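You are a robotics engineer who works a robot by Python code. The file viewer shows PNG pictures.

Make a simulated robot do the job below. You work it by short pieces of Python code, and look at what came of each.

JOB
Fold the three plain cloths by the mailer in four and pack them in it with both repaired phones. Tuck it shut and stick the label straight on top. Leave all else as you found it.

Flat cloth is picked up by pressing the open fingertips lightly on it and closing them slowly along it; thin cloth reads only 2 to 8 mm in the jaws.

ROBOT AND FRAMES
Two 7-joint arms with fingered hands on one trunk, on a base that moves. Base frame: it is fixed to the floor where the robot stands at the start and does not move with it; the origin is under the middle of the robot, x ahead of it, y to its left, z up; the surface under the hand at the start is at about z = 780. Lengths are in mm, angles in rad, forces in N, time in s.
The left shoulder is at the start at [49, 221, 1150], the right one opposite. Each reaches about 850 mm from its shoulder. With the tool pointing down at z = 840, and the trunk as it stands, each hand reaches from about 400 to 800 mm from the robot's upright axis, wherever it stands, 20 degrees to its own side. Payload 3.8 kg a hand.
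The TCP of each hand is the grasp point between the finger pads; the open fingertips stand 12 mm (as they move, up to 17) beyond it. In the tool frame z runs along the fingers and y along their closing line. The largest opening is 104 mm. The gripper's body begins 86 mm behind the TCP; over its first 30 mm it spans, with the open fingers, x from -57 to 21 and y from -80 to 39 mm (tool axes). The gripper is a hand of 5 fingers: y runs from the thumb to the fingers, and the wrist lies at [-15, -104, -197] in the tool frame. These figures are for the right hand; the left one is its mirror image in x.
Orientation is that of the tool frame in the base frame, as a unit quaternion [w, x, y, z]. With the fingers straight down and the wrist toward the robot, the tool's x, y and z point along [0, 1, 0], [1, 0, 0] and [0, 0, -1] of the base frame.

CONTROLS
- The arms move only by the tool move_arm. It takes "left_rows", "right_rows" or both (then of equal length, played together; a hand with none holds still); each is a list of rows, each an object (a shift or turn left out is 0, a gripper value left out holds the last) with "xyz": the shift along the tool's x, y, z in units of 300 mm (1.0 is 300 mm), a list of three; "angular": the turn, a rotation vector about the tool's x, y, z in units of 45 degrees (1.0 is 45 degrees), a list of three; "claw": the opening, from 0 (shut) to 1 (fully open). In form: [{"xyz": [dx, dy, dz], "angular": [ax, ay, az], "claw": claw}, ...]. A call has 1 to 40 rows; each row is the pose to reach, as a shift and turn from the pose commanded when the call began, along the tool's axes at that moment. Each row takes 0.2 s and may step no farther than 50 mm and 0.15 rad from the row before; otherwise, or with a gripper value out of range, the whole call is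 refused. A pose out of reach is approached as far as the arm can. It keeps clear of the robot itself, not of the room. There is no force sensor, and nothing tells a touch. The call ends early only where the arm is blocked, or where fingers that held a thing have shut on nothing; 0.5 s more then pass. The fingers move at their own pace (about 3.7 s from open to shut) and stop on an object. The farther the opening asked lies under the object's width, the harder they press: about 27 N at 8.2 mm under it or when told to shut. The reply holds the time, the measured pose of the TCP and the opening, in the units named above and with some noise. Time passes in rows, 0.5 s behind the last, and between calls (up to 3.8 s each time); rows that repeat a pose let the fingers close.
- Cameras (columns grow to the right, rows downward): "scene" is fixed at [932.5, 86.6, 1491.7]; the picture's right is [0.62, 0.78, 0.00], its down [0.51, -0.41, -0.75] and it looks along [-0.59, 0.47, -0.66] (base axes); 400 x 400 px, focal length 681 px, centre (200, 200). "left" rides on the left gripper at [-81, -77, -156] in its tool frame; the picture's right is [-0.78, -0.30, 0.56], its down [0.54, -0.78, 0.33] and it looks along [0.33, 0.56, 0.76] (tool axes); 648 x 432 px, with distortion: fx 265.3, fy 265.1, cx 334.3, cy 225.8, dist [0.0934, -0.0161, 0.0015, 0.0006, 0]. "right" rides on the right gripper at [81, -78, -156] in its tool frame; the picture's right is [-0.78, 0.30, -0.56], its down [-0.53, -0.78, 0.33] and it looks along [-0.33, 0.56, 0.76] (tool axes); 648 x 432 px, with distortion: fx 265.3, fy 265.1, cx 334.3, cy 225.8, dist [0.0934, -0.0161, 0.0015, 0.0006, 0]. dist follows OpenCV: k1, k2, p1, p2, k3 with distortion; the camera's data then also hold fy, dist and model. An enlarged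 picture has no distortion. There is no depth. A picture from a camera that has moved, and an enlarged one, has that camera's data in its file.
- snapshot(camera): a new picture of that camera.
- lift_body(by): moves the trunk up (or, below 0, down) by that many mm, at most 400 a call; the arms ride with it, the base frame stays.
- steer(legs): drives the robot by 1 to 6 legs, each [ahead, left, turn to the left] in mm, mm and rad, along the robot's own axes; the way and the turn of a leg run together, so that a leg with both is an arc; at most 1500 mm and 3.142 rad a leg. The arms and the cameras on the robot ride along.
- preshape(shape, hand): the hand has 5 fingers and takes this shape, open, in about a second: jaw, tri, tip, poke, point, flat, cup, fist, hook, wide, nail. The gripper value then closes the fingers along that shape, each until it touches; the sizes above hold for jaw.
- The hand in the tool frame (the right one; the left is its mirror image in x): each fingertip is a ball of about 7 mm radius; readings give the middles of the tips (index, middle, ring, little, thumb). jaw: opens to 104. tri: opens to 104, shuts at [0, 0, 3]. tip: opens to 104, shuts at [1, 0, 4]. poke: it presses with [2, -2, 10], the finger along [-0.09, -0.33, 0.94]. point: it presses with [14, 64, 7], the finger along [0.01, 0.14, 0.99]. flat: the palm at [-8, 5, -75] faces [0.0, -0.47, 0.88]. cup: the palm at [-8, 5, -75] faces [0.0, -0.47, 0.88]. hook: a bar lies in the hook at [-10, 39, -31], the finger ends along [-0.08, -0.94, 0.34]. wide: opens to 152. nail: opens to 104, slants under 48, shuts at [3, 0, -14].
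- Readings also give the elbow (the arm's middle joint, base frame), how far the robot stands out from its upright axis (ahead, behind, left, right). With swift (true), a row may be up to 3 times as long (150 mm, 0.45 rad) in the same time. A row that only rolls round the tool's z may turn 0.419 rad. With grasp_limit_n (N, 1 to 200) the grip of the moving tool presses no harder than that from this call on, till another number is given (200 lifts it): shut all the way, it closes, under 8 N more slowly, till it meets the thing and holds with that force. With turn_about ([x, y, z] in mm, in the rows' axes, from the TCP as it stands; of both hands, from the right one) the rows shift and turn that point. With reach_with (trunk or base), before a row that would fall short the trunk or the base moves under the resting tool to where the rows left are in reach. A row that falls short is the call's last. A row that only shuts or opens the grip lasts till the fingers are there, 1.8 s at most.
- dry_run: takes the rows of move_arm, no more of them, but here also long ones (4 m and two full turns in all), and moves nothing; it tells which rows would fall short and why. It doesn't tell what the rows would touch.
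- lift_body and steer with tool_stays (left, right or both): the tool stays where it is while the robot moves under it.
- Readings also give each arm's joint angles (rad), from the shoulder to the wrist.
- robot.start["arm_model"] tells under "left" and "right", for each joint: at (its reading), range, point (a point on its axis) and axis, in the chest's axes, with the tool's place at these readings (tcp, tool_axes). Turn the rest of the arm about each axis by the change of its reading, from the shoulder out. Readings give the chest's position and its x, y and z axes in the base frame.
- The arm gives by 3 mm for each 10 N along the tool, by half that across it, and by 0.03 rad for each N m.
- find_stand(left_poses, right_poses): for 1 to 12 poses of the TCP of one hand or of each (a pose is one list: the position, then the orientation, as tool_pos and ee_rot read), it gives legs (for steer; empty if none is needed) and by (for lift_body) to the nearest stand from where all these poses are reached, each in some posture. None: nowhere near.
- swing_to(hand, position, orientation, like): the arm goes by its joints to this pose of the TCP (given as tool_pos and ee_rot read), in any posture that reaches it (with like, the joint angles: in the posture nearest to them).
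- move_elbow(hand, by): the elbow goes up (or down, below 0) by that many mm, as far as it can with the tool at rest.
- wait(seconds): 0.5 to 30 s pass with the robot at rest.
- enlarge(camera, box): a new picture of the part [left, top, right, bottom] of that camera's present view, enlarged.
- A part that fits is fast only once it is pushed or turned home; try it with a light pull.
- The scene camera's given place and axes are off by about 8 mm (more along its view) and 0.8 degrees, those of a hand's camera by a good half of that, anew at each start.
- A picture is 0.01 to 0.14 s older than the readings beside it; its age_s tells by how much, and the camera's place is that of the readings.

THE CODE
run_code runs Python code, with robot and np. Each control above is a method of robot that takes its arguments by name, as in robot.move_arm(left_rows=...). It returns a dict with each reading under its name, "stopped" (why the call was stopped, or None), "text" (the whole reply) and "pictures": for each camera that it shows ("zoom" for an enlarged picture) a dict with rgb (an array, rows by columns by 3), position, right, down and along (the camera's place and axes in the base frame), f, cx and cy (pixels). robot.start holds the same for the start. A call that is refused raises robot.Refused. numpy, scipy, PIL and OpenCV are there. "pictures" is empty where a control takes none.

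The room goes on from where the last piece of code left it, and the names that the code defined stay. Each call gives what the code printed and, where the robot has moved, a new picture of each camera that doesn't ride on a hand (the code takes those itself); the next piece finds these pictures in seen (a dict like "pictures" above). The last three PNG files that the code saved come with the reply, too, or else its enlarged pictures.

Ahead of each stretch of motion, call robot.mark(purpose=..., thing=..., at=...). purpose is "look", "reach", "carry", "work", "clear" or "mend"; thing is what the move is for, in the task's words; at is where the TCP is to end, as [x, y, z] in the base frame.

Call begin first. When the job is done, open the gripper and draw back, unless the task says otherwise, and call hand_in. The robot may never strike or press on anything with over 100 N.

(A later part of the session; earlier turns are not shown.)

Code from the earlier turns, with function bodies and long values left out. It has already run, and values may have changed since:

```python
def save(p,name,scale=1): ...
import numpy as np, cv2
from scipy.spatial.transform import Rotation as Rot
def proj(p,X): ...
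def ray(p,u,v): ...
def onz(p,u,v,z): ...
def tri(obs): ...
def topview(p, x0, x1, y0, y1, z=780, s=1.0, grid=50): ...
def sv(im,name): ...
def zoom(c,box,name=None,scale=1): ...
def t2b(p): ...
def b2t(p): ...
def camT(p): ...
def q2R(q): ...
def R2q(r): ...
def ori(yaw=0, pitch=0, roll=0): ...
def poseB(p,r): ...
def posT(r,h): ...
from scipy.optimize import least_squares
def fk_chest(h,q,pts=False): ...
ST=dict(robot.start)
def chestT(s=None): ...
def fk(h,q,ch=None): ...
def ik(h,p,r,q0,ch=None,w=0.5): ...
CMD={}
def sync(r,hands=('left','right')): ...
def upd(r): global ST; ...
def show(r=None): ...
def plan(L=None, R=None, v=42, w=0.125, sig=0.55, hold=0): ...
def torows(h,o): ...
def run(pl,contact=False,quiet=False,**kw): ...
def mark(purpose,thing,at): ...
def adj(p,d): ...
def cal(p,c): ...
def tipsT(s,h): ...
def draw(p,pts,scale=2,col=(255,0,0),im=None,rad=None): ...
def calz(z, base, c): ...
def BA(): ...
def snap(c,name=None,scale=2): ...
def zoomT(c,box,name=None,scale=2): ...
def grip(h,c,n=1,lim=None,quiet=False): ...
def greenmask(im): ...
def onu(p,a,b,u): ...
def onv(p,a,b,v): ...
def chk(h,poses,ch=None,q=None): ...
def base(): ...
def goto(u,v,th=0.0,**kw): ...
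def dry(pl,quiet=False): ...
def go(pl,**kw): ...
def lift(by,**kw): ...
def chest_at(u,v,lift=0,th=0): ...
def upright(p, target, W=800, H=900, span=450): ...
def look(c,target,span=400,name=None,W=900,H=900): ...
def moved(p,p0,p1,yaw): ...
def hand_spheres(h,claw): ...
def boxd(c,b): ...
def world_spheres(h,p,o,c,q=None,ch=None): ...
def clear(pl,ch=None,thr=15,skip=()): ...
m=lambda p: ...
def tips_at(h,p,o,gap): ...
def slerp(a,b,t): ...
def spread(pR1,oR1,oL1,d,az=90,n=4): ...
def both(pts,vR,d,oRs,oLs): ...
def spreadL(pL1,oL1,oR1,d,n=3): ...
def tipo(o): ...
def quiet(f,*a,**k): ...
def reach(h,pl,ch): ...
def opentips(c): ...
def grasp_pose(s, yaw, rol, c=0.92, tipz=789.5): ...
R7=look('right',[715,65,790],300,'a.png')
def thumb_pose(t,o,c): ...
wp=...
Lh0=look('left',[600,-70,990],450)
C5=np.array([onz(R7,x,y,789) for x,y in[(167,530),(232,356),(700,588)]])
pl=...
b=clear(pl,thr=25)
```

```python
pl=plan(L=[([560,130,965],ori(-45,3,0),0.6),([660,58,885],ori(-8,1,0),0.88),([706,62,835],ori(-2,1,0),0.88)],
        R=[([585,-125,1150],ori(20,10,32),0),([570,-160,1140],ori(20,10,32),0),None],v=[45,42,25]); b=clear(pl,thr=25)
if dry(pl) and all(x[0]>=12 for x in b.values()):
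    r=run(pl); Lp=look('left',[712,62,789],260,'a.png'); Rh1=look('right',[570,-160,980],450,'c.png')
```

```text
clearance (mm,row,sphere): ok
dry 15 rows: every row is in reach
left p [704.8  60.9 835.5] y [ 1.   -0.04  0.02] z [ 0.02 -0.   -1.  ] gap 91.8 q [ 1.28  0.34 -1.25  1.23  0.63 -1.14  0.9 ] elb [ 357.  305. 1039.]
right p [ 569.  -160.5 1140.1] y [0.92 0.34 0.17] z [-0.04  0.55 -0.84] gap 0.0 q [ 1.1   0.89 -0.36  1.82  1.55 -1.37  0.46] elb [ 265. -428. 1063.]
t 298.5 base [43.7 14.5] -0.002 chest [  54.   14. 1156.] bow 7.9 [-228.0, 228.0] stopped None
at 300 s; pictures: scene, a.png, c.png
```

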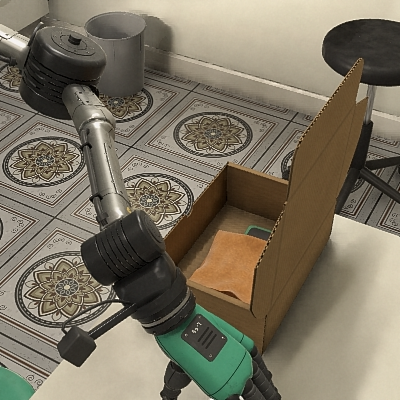

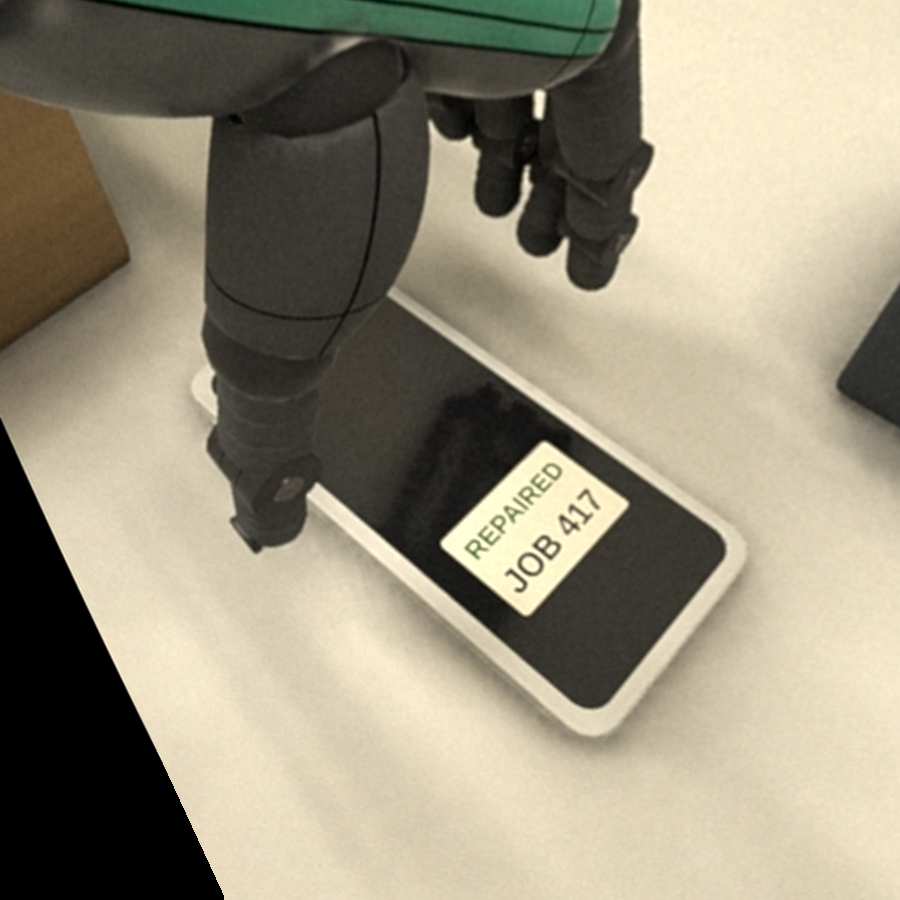

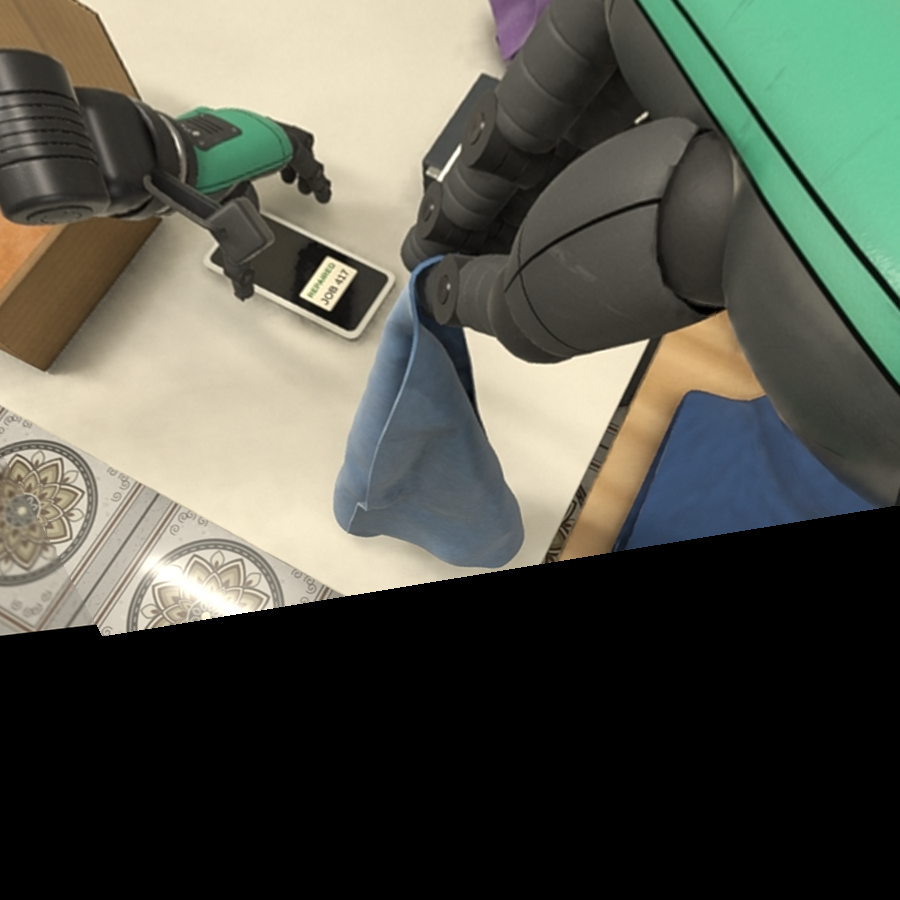

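```python
C6=np.array([onz(Lp,x,y,787) for x,y in[(182,388),(596,748),(756,545)]]); print(C6.round()); Pw=(C6[0]+C6[2])/2; a=C6[0]-C6[1]; yw=np.degrees(np.arctan2(a[1],a[0]))-90; print(Pw.round(1),yw)
oW=ori(yw,0.7,0); pW=np.array([Pw[0],Pw[1]-3,785.5])
pl=plan(L=[(pW+[0,0,14],oW,0.88),(pW,oW,0.88,2)],v=[18,8]); b=clear(pl,thr=25)
if dry(pl) and all(x[0]>=8 for x in b.values()):
    r=run(pl,contact=True); print(tipsT(ST,'left').round(1)); Lp=look('left',Pw,200,'a.png')
```

```text
[[676. 139. 787.]
 [673. -18. 787.]
 [745. -20. 787.]]
[710.3  59.6 787. ] -1.2274973052019504
clearance (mm,row,sphere): ok
dry 6 rows: every row is in reach
left off by [ 0.4 -0.3  2.6] 0.004
left p [710.7  56.2 788.1] y [ 1.   -0.02  0.02] z [ 0.02 -0.   -1.  ] gap 92.1 q [ 1.22  0.26 -1.27  1.1   0.57 -1.04  0.92] elb [ 354.  284. 1023.]
right p [ 568.6 -160.5 1140. ] y [0.92 0.34 0.17] z [-0.04  0.55 -0.84] gap 0.0 q [ 1.1   0.89 -0.36  1.82  1.55 -1.37  0.46] elb [ 265. -428. 1063.]
t 302.8 base [43.7 14.5] -0.002 chest [  53.   14. 1156.] bow 7.9 [-228.0, 228.0] stopped None
[[763.6  49.1 785.4]
 [764.   65.6 784.5]
 [764.   82.8 788.8]
 [765.   98.2 806.2]
 [656.8  58.4 784.3]]
at 303 s; pictures: scene, a.png
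```

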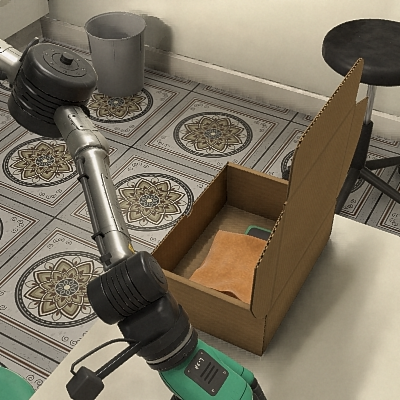

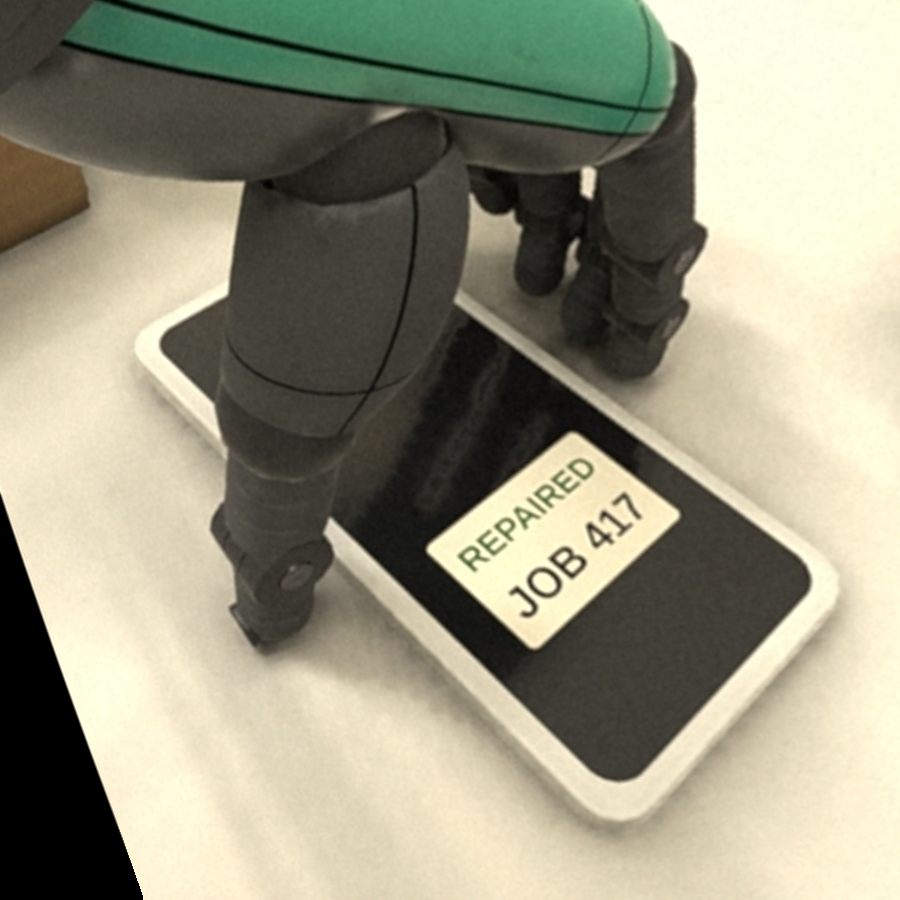

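```python
p,o=CMD['left']
pl={'left':[(p,o,c) for c in (0.82,0.76,0.70,0.64,0.58,0.55,0.55,0.55,0.55)]}
r=run(pl,contact=True,grasp_limit_n=16,quiet=True); print(ST['left_finger_gap'],tipsT(ST,'left').round(1))
mark('carry','white repaired phone',[617,320,815])
if 66<ST['left_finger_gap']<82:
    pl={'left':[(p+[0,0,dz],o,0.55) for dz in (3,6,10,15,22,30)]}
    r=run(pl); print(tipsT(ST,'left').round(1))
Lp=look('left',Pw+[0,0,25],240,'a.png'); look('right',Pw+[0,0,25],240,'b.png');
```

```text
left off by [-0.9 -1.1  4.7] 0.006
78.1 [[750.9  48.4 785.2]
 [752.4  65.6 787.6]
 [752.5  82.5 790.4]
 [753.3  97.3 803.4]
 [666.8  56.7 786.2]]
left p [710.2  56.  815.8] y [ 1.   -0.02  0.02] z [ 0.02  0.   -1.  ] gap 74.0 q [ 1.25  0.29 -1.24  1.16  0.59 -1.11  0.91] elb [ 355.  291. 1031.]
right p [ 569.3 -160.6 1140. ] y [0.92 0.34 0.17] z [-0.04  0.55 -0.84] gap 0.0 q [ 1.1   0.89 -0.36  1.82  1.55 -1.37  0.46] elb [ 265. -428. 1063.]
t 307.0 base [43.7 14.5] -0.002 chest [  54.   14. 1156.] bow 7.9 [-228.0, 228.0] stopped None
[[753.8  49.4 812.2]
 [754.4  66.  813.5]
 [749.5  82.9 816.1]
 [754.1  98.7 829.1]
 [668.4  56.9 811.1]]
at 307 s; pictures: scene, a.png, b.png
```

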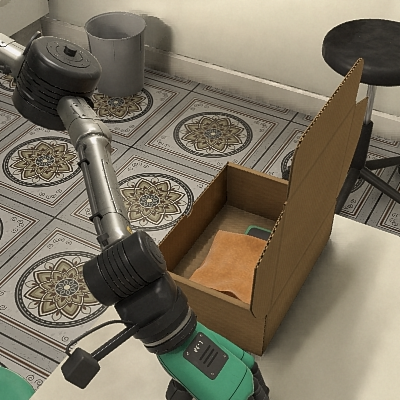

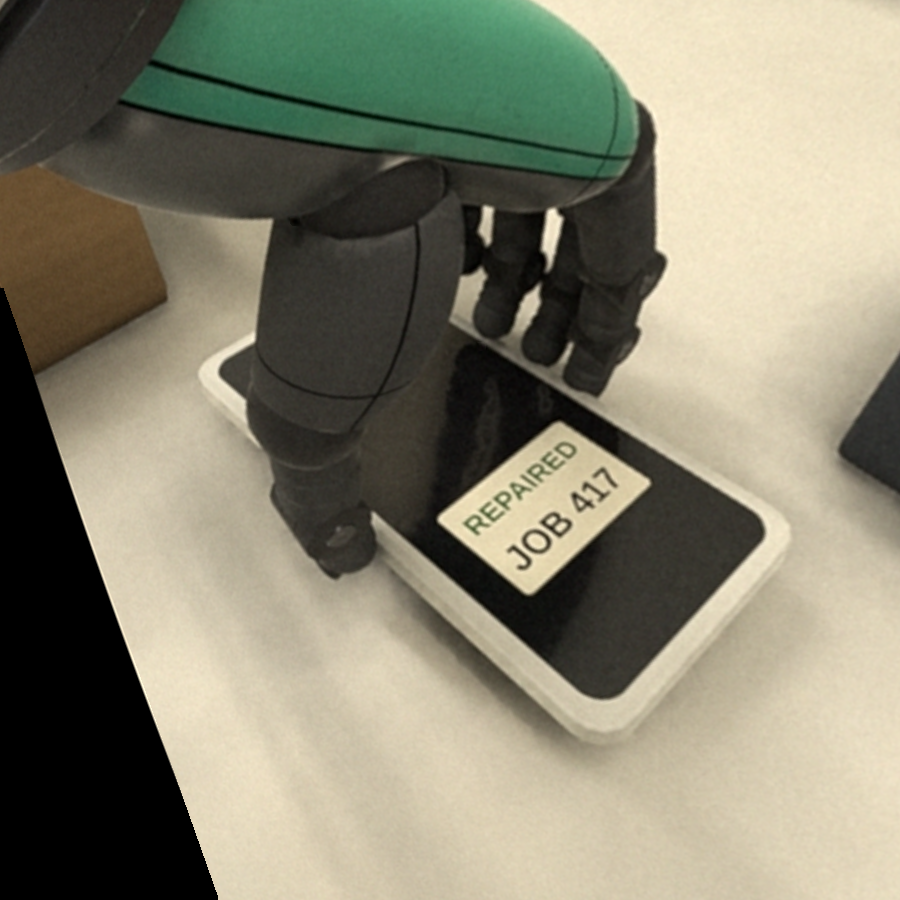

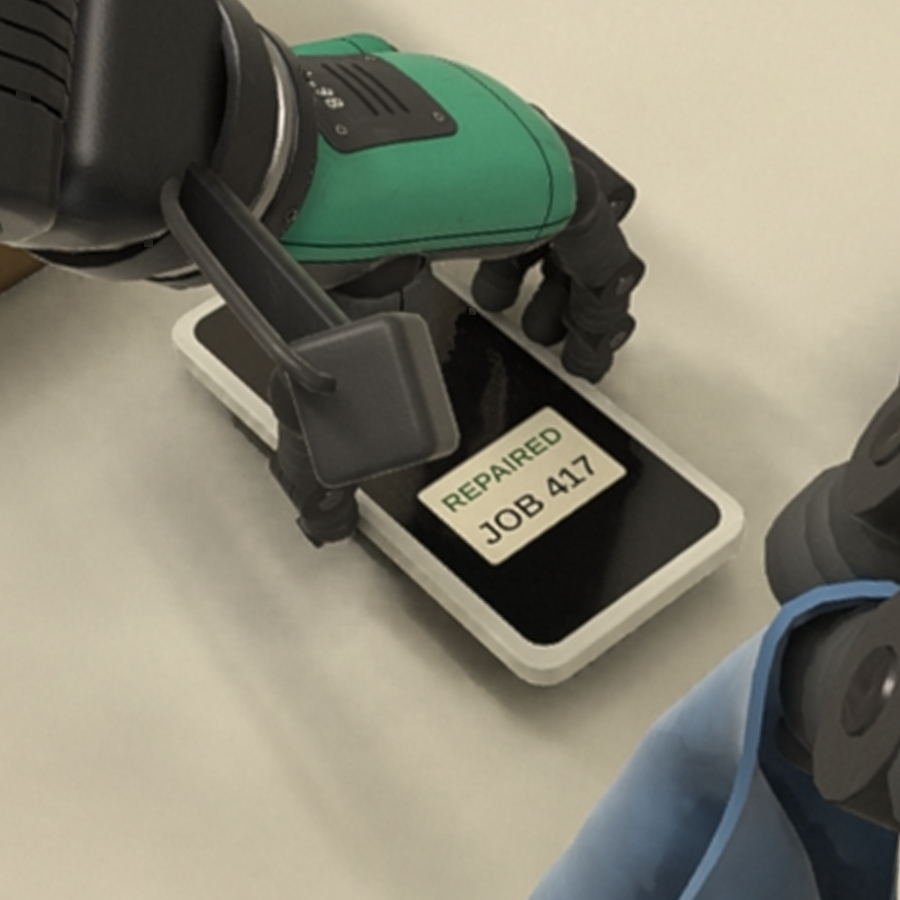

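```python
Rr_=look('right',Pw+[0,0,25],240); Lq=look('left',Pw+[0,0,25],240,'a.png')
print(np.abs(Lq['rgb'].astype(int)-Lp['rgb']).mean())
for z in (807,811,815):
    C=np.array([onz(Lp,x,y,z) for x,y in[(191,374),(604,744),(800,522)]]); print(z,C.round(),np.linalg.norm(C[0]-C[1]).round(1),np.linalg.norm(C[2]-C[1]).round(1))
wp=[([680,58,850],oW,0.55),([622,75,885],ori(-1,0.7,0),0.55),([614,200,893],ori(0,0.7,0),0.55),([616,318,885],ori(0,0.7,0),0.55),([617,320,835],ori(0,0.7,0),0.55)]
pl=plan(L=wp,v=[16,22,26,24,14]); b=clear(pl,thr=25); dry(pl)
```

```text
2.720480658436214
807 [[679. 137. 807.]
 [681. -16. 807.]
 [760. -18. 807.]] 153.1 79.4
811 [[677. 133. 811.]
 [679. -17. 811.]
 [757. -18. 811.]] 149.4 77.5
815 [[676. 129. 815.]
 [678. -17. 815.]
 [754. -18. 815.]] 145.7 75.6
clearance (mm,row,sphere): {('left', 'flapR'): (19, 7, 14), ('left', 'wallR'): (19, 12, 16)}
dry 22 rows: every row is in reach
at 307 s; pictures: scene, a.png
```

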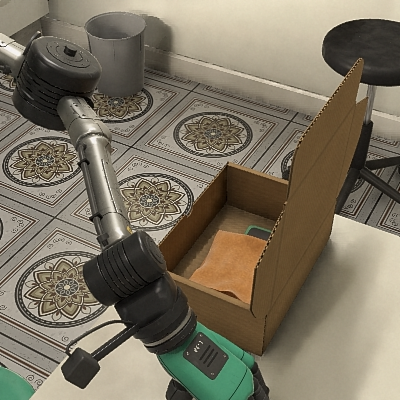

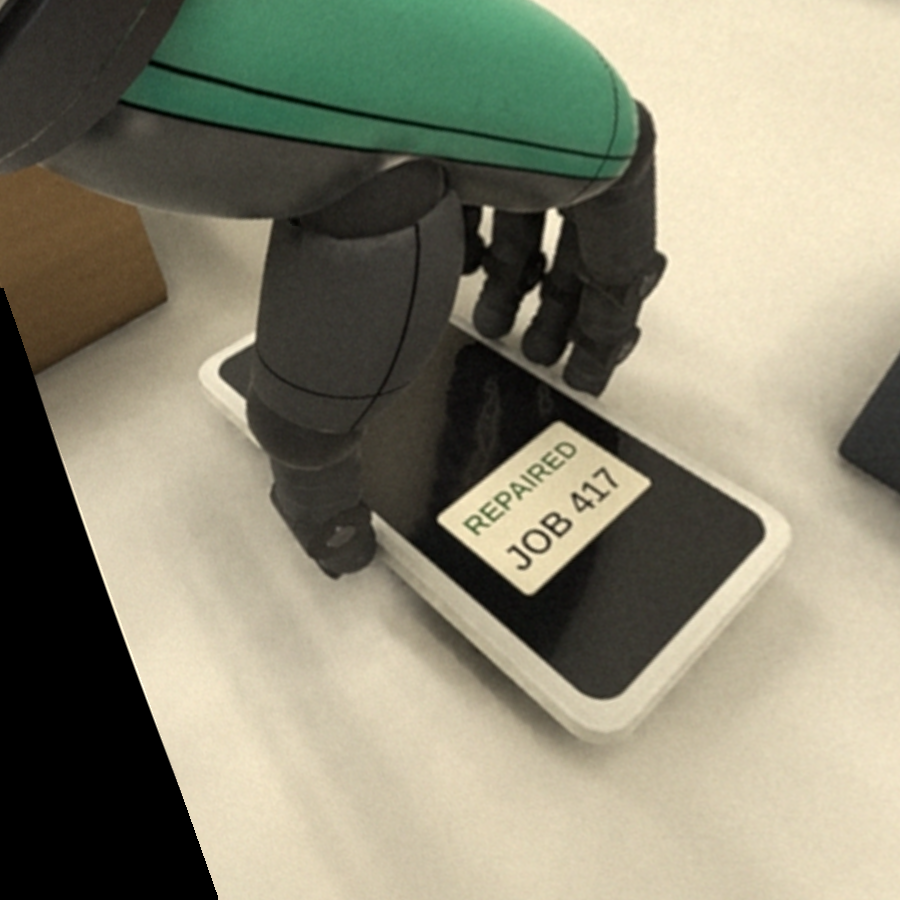

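```python
p0=snap('left'); p0=dict(p0); p0['position']=p0['position']-(posT(ST,'left')[0]-np.array([710.7,56.2,788.1])); V0=upright(p0,Pw,900,900,200)
px0=[(424,549),(576,429),(683,515),(536,653),(125,345),(622,832),(850,576)]; px1=[(436,520),(560,420),(653,482),(528,598),(191,374),(604,744),(800,522)]
M=np.array([onz(V0,x,y,787) for x,y in px0]); print(M.round()); c0=np.array([710.3,59.6,787])
def f(x): return (proj(Lp,Rot.from_rotvec(x[:3]).apply(M-c0)+c0+x[3:])-np.array(px1)).ravel()
s=least_squares(f,[0,0,0,0,0,25]); print(np.degrees(s.x[:3]).round(1),s.x[3:].round(1),np.abs(s.fun).max())
print((Rot.from_rotvec(s.x[:3]).apply(M[4:]-c0)+c0+s.x[3:]).round())
```

```text
[[689.  45. 787.]
 [735.  44. 787.]
 [733.  13. 787.]
 [688.  14. 787.]
 [677. 138. 787.]
 [674. -18. 787.]
 [745. -20. 787.]]
[-5.9 -0.8  0.1] [ 2.3  0.4 26.6] 2.1937806333905314
[[679. 138. 805.]
 [676. -17. 821.]
 [747. -19. 822.]]
at 307 s; pictures: none, as the robot has not moved
```

```python
pA=posT(ST,'left')[0]; Za=zoomT('left',[200,150,560,432])
pl=plan(L=[([690,58,822],oW,0.55),([635,75,845],ori(-1,0.7,0),0.55)],v=[12,18]); r=go(pl); print(tipsT(ST,'left').round(1))
Zb=zoomT('left',[200,150,560,432]); sv(np.hstack([Za['rgb'],Zb['rgb']]),'a.png')
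```

```text
left p [635.5  74.6 845. ] y [ 1.   -0.02  0.02] z [ 0.02  0.   -1.  ] gap 74.0 q [ 1.2   0.52 -1.24  1.62  0.57 -1.29  1.05] elb [ 332.  356. 1029.]
right p [ 569.3 -160.6 1140. ] y [0.92 0.34 0.17] z [-0.04  0.55 -0.84] gap 0.0 q [ 1.1   0.89 -0.36  1.82  1.55 -1.37  0.46] elb [ 265. -428. 1064.]
t 308.8 base [43.7 14.5] -0.002 chest [  54.   15. 1156.] bow 7.9 [-228.0, 228.0] stopped None
[[678.4  67.3 842. ]
 [679.7  84.6 842.8]
 [674.8 101.5 845.4]
 [679.4 117.3 858.5]
 [594.   75.9 840.8]]
at 309 s; pictures: scene, a.png
```

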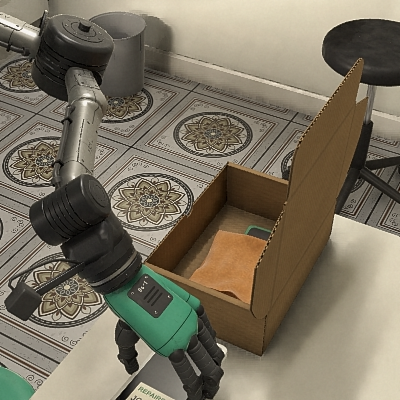

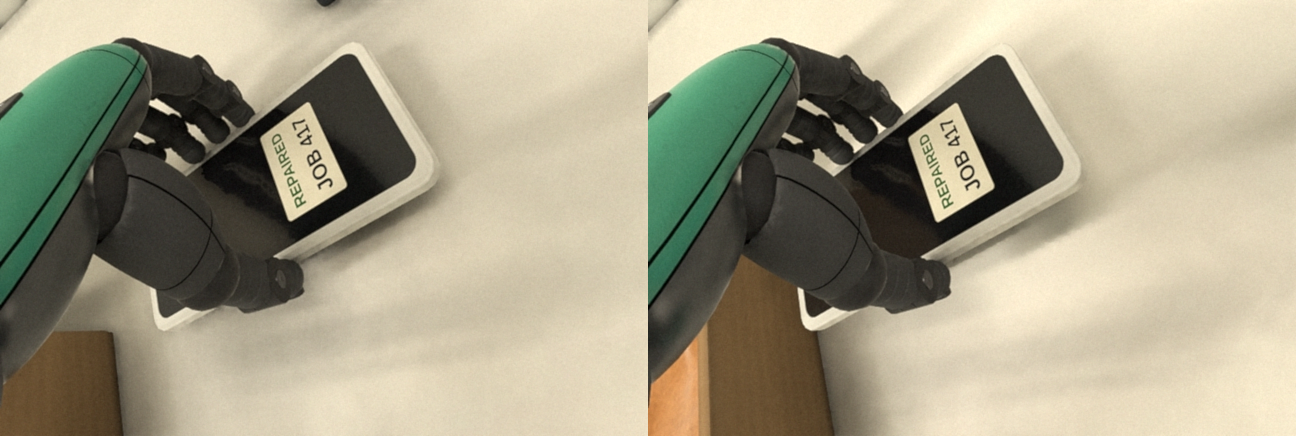

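```python
oW2=ori(0,0.7,5.5)
wp=[([618,100,890],ori(0,0.7,3),0.55),([614,200,898],oW2,0.55),([615,316,888],oW2,0.55),([616,319,835],oW2,0.55),([616,319,821],oW2,0.55)]
pl=plan(L=wp,v=[20,26,26,16,7]); b=clear(pl,thr=20)
if dry(pl) and all(x[0]>=8 for x in b.values()):
    r=run(pl,contact=True); Lp=look('left',[616,320,810],260,'a.png'); look('scene',[616,320,815],260,'b.png'); look('right',[616,320,815],260,'c.png')
```

```text
clearance (mm,row,sphere): {('left', 'flapR'): (18, 1, 14)}
dry 19 rows: every row is in reach
left p [615.1 319.3 821.1] y [1.   0.   0.01] z [ 0.01  0.1  -1.  ] gap 71.0 q [ 1.08  1.1  -1.18  1.76  0.74 -1.    0.78] elb [ 229.  482. 1066.]
right p [ 569.3 -160.4 1140. ] y [0.92 0.34 0.17] z [-0.04  0.55 -0.84] gap 0.0 q [ 1.1   0.89 -0.36  1.82  1.55 -1.37  0.46] elb [ 265. -428. 1063.]
t 312.9 base [43.7 14.5] -0.002 chest [  54.   15. 1155.] bow 7.9 [-228.0, 228.0] stopped None
at 313 s; pictures: scene, a.png, b.png, c.png
```

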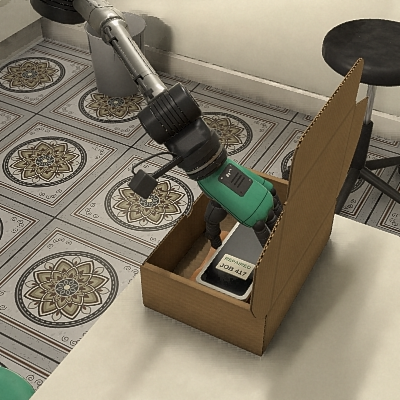

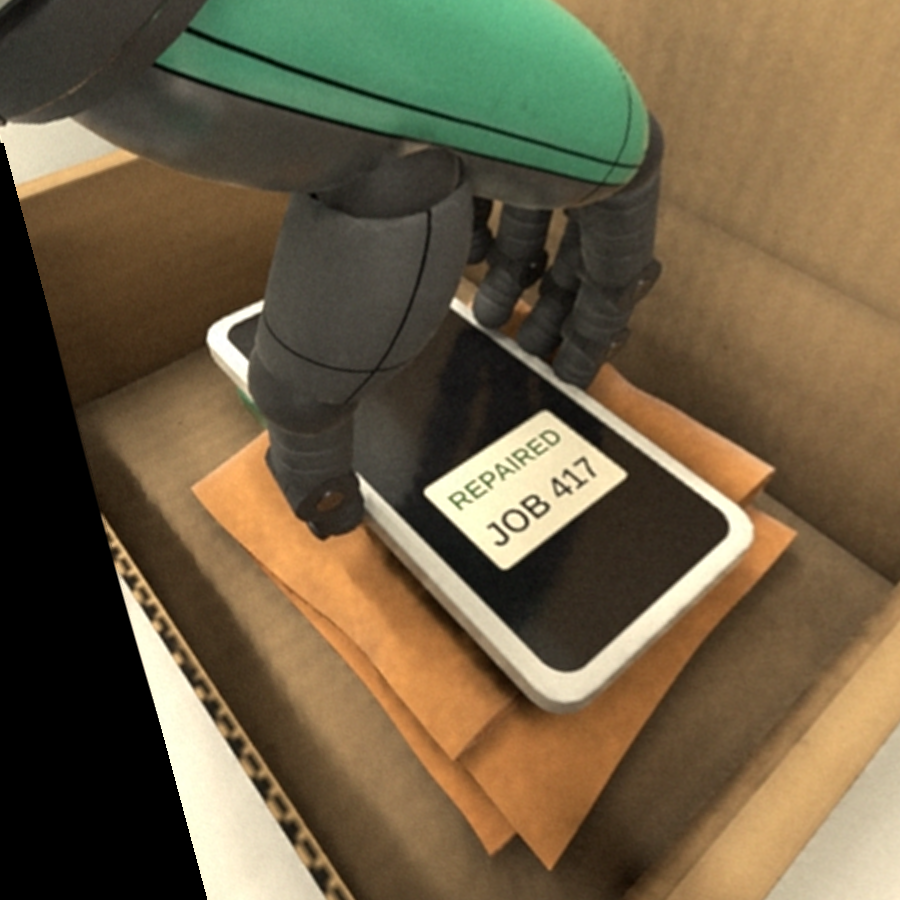

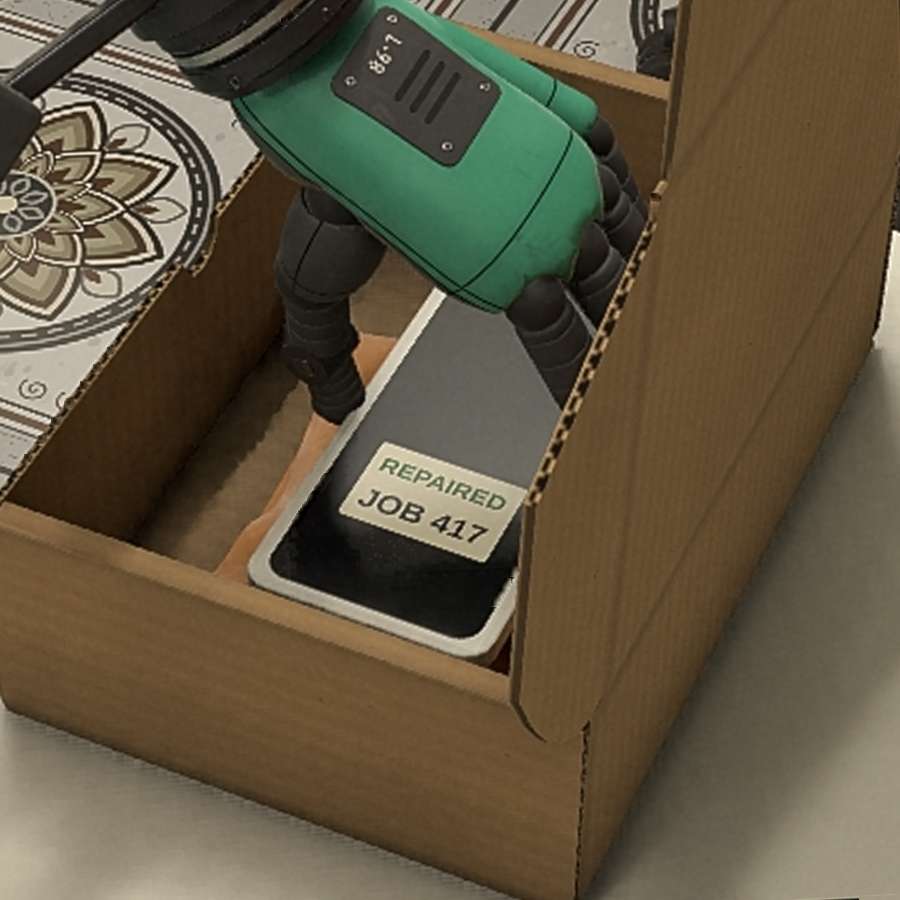

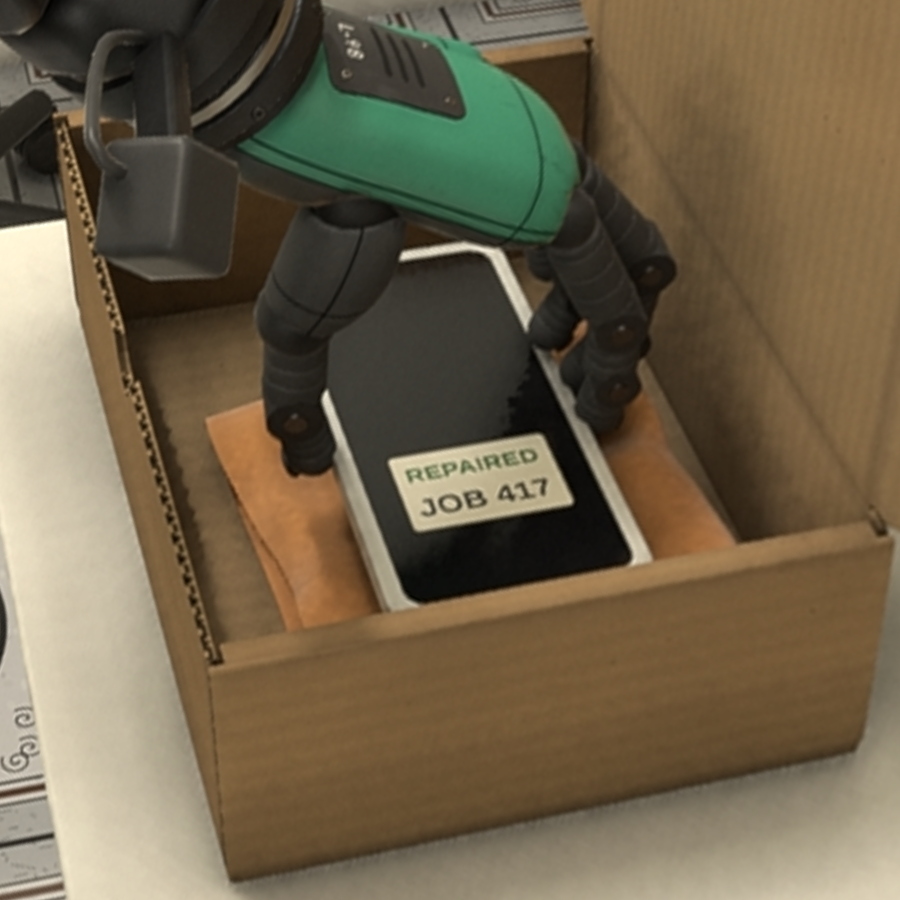

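```python
pl=plan(L=[([616,319,815.5],oW2,0.55,2)],v=4); r=go(pl,contact=True,quiet=True); print(posT(ST,'left')[0])
mark('clear','white repaired phone',[600,290,900])
pl=plan(L=[([616,319,816.5],oW2,0.84,5),([616,319,840],oW2,0.84),([606,305,895],ori(0,0,-5),0.7)],v=[5,14,28]); clear(pl,thr=15); r=go(pl)
look('scene',[616,320,815],260,'b.png'); save(Lh0,'a.png'); Rh2=look('right',[540,-150,900],200,'c.png')
```

```text
[615.63 318.93 815.9 ]
clearance (mm,row,sphere): ok
left p [605.6 304.6 895. ] y [ 1.  0. -0.] z [-0.   -0.08 -1.  ] gap 74.0 q [ 1.13  1.19 -1.06  1.84  1.03 -1.03  0.72] elb [ 213.  497. 1089.]
right p [ 569.2 -160.5 1139.9] y [0.92 0.34 0.17] z [-0.04  0.55 -0.84] gap 0.0 q [ 1.1   0.89 -0.36  1.82  1.55 -1.37  0.46] elb [ 265. -428. 1063.]
t 317.0 base [43.7 14.5] -0.002 chest [  54.   15. 1155.] bow 7.9 [-228.0, 228.0] stopped None
at 317 s; pictures: scene, b.png, a.png, c.png
```

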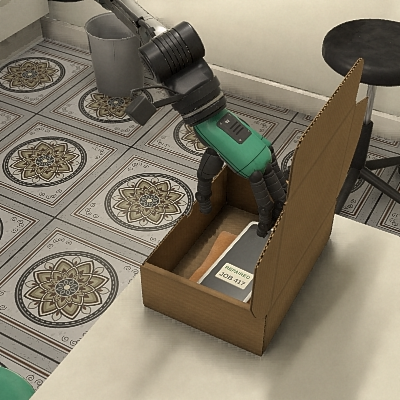

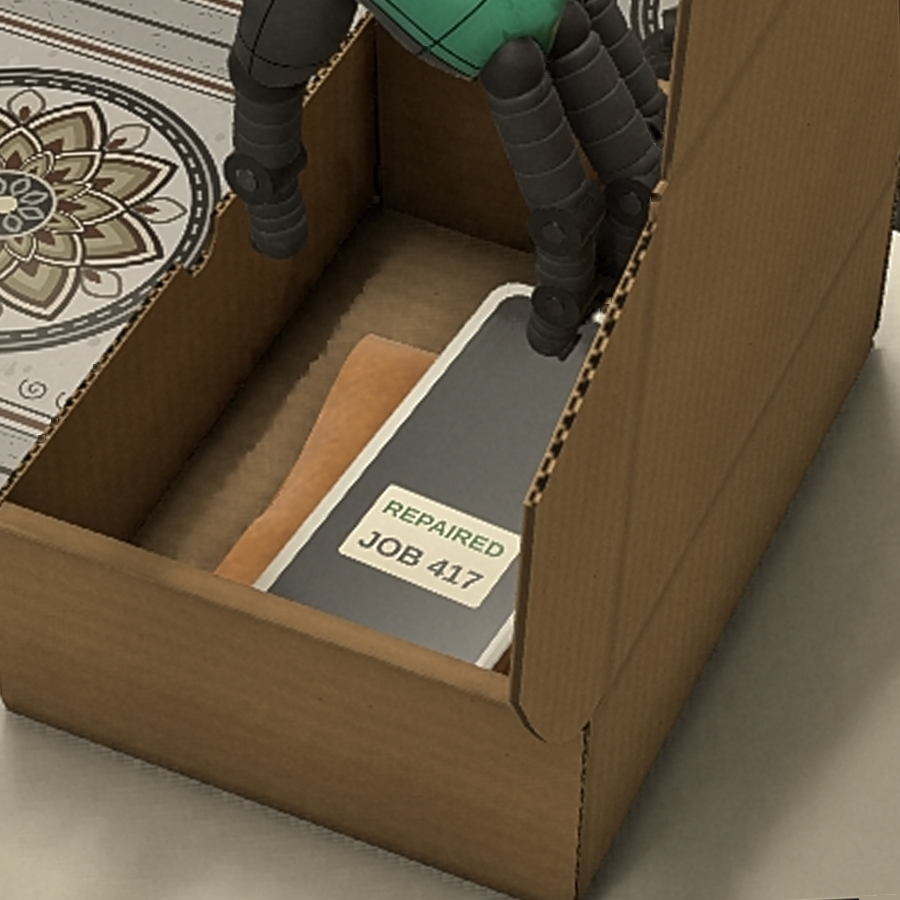

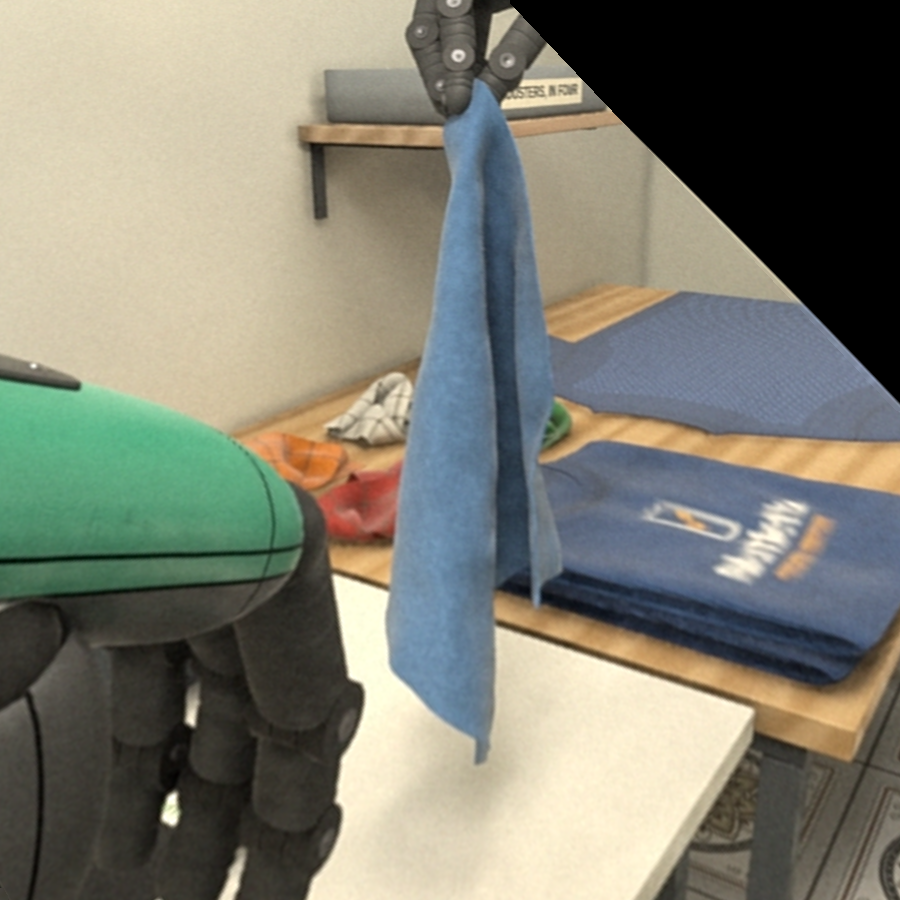

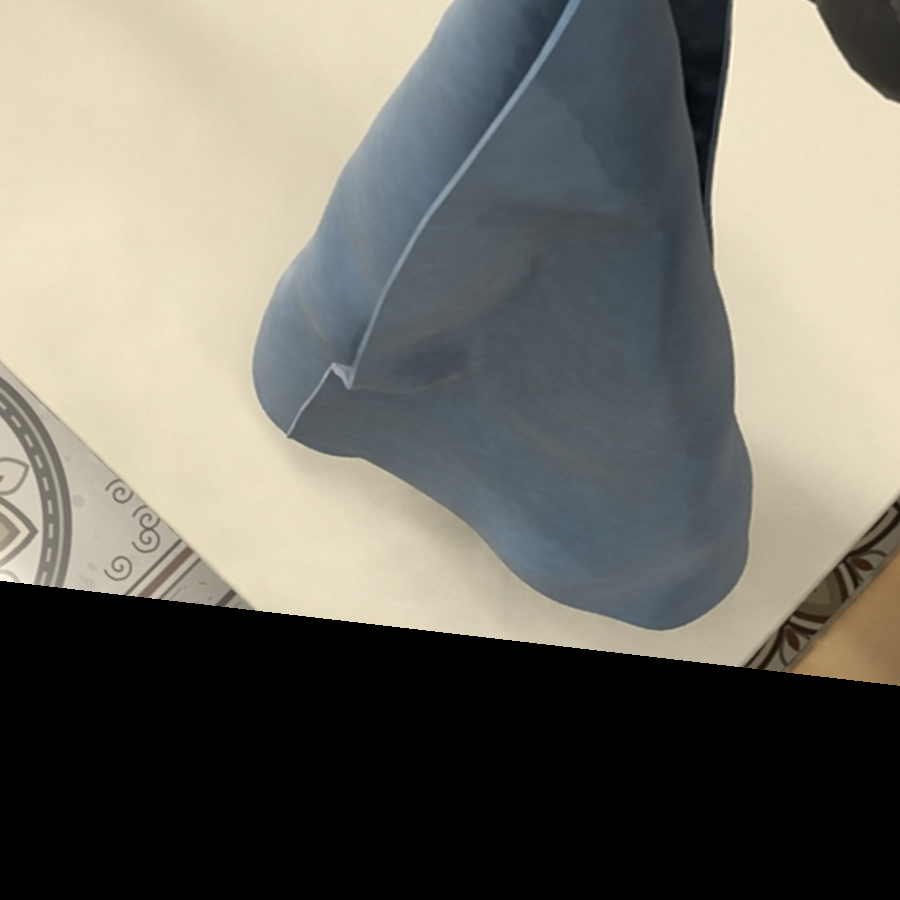

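```python
pR=posT(ST,'right')[0]; Lm=moved(Lh0,np.array([598.7,-69.8,1161.1]),pR,0)
for a in [(562,570),(536,607),(537,462),(480,764)]:
    for b in [(351,387),(334,364),(289,436),(425,220)]:
        X,e=tri([(Lm,*a),(Rh2,*b)]); print(a,b,X.round(),e.round(1),np.linalg.norm(X-pR).round())
im=cv2.resize(Lh0['rgb'][400:700,440:640],None,fx=3,fy=3,interpolation=cv2.INTER_CUBIC); sv(im,'a.png'); snap('left','b.png');
```

```text
(562, 570) (351, 387) [ 514. -138.  933.] [17.6 17.6] 215.0
(562, 570) (334, 364) [ 513. -133.  936.] [19.1 19.1] 213.0
(562, 570) (289, 436) [ 504. -134.  935.] [10.6 10.6] 217.0
(562, 570) (425, 220) [ 529. -132.  941.] [35.9 35.9] 205.0
(536, 607) (351, 387) [ 520. -132.  913.] [14.1 14.1] 234.0
(536, 607) (334, 364) [ 519. -127.  916.] [15.7 15.7] 231.0
(536, 607) (289, 436) [ 510. -128.  916.] [6.7 6.7] 234.0
(536, 607) (425, 220) [ 537. -126.  921.] [33.5 33.5] 224.0
(537, 462) (351, 387) [ 519. -144.  981.] [5.6 5.6] 168.0
(537, 462) (334, 364) [ 518. -139.  983.] [7. 7.] 167.0
(537, 462) (289, 436) [ 510. -140.  982.] [0.3 0.3] 170.0
(537, 462) (425, 220) [ 533. -139.  986.] [21.7 21.7] 160.0
(480, 764) (351, 387) [ 535. -113.  829.] [11.1 11.1] 317.0
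(480, 764) (334, 364) [ 534. -108.  834.] [13. 13.] 313.0
(480, 764) (289, 436) [ 522. -108.  834.] [2.2 2.2] 314.0
(480, 764) (425, 220) [ 556. -106.  838.] [34.9 34.9] 307.0
at 317 s; pictures: a.png, b.png
```

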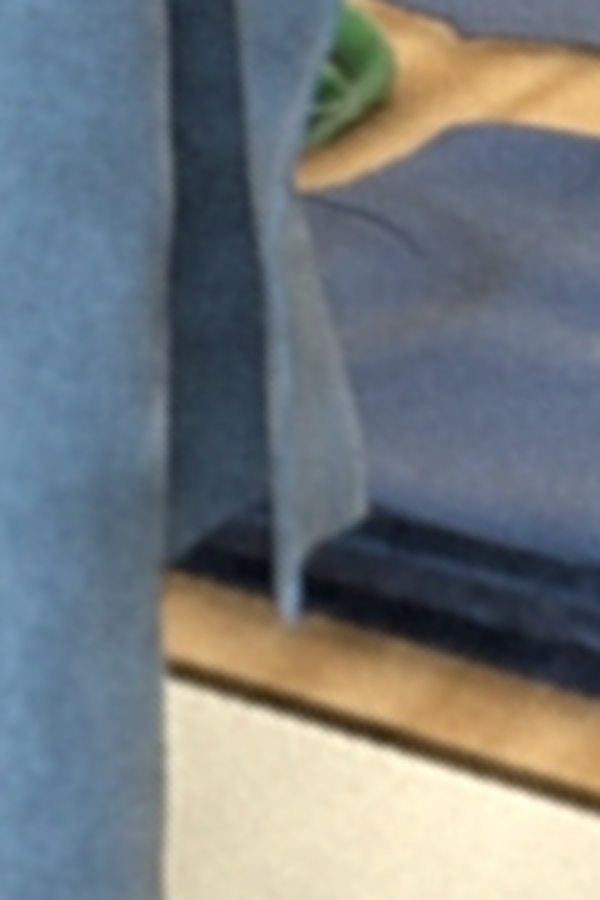

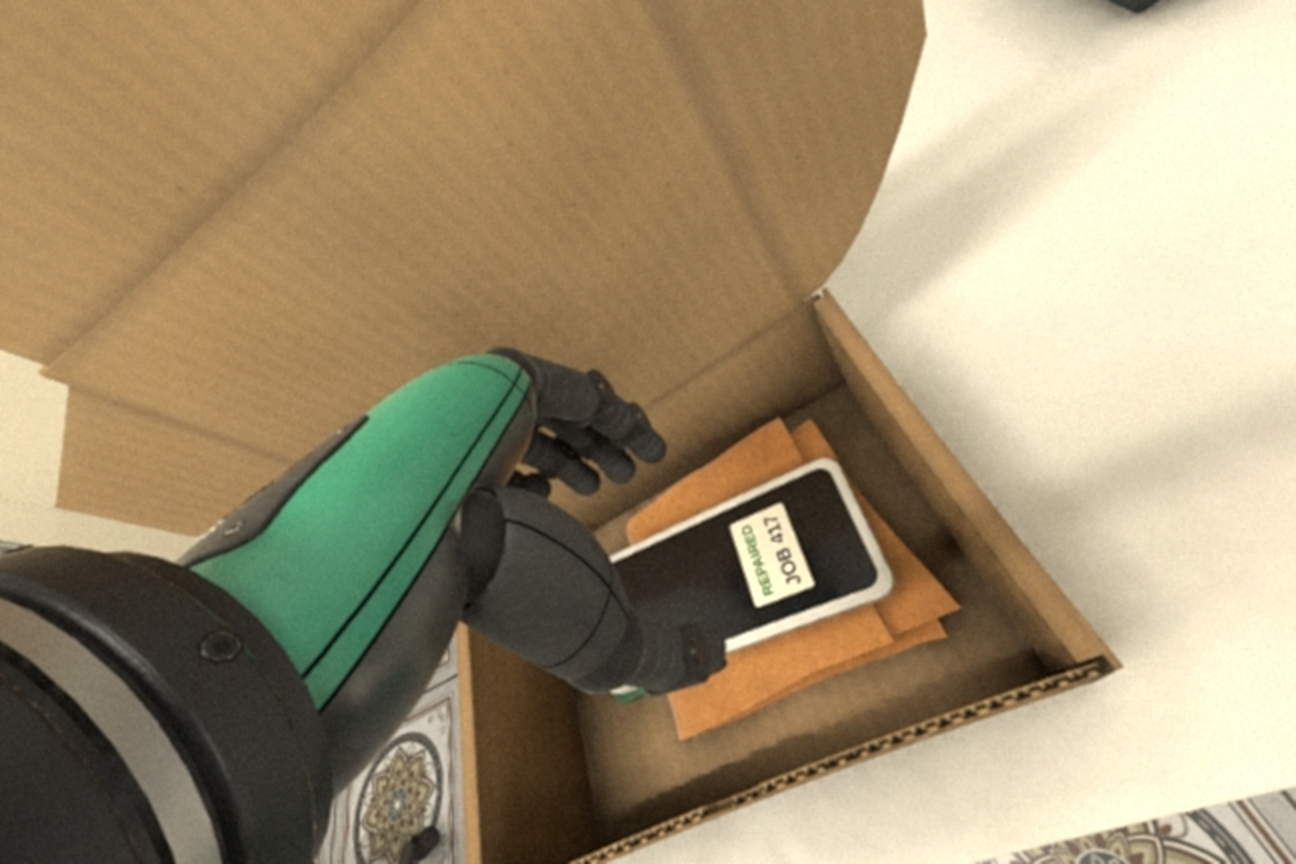

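```python
def atdist(cam,x,y,p,d):
    r=ray(cam,x,y); w=cam['position']-p; b=w@r; t=-b+np.sqrt(b*b-(w@w-d*d)); return cam['position']+t*r
print(Rh2['position'].round())
for xy in [(351,387),(334,364),(289,436),(254,370)]: print(xy,atdist(Rh2,*xy,pR,236).round(),atdist(Rh2,*xy,pR,270).round())
Rz=zoomT('right',[200,250,400,432]); sv(topview(Rz,470,650,-260,-60,z=905,s=4),'a.png')
S=snap('scene'); print(proj(S,[533,-140,907]))
```

```text
[ 480. -208. 1293.]
(351, 387) [ 534. -126.  909.] [ 539. -119.  875.]
(334, 364) [ 535. -120.  910.] [ 540. -112.  876.]
(289, 436) [ 516. -125.  913.] [ 520. -117.  878.]
(254, 370) [ 521. -109.  915.] [ 525. -100.  880.]
[-71.21 478.47]
at 317 s; pictures: a.png
```

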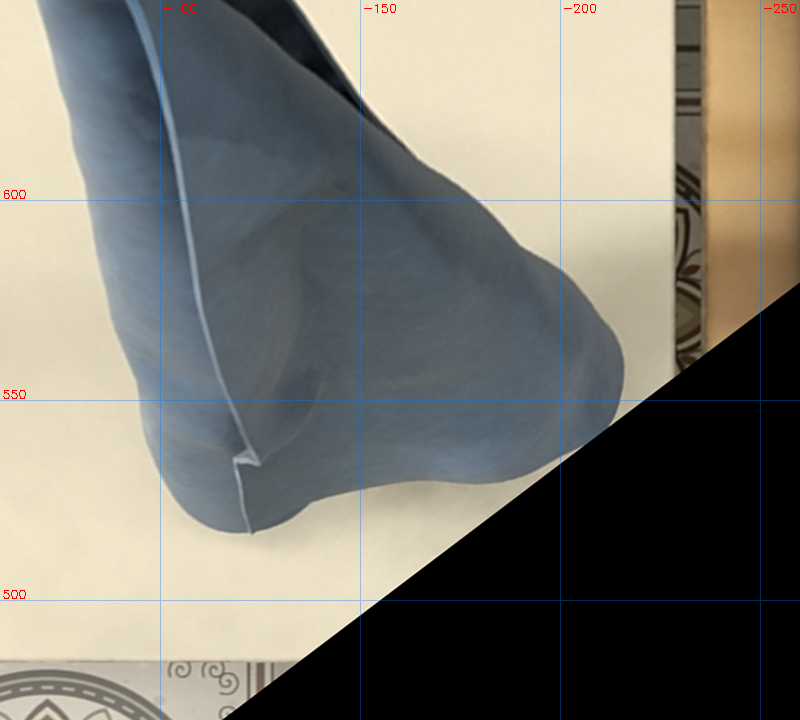

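```python
oL=ori(20,0,-65); cB=np.array([513,-127,914.]); pre=cB-oL.apply([0,0,70]); print(pre)
mark('reach','blue cloth, second corner',cB)
wp=[([560,170,935],ori(8,0,-28),0.5),([500,20,945],ori(17,0,-55),0.35),(pre,oL,0.32)]
pl=plan(L=wp,v=[42,42,30]); b=clear(pl,thr=25)
if dry(pl) and all(x[0]>=10 for x in b.values()):
    r=run(pl); La=look('left',cB,240,'a.png'); Ra=look('right',cB,200,'b.png')
```

```text
[491.3  -67.38 943.58]
clearance (mm,row,sphere): ok
dry 13 rows: every row is in reach
left p [491.1 -67.6 944.8] y [ 0.94  0.35 -0.  ] z [ 0.31 -0.85 -0.42] gap 33.7 q [ 0.67  0.59 -1.11  2.26 -0.15 -1.03  2.25] elb [237. 377. 937.]
right p [ 568.9 -160.6 1140. ] y [0.92 0.34 0.17] z [-0.04  0.55 -0.84] gap 0.0 q [ 1.1   0.89 -0.36  1.82  1.55 -1.37  0.46] elb [ 265. -428. 1064.]
t 320.1 base [43.7 14.5] -0.002 chest [  54.   14. 1156.] bow 7.9 [-228.0, 228.0] stopped None
at 320 s; pictures: scene, a.png, b.png
```

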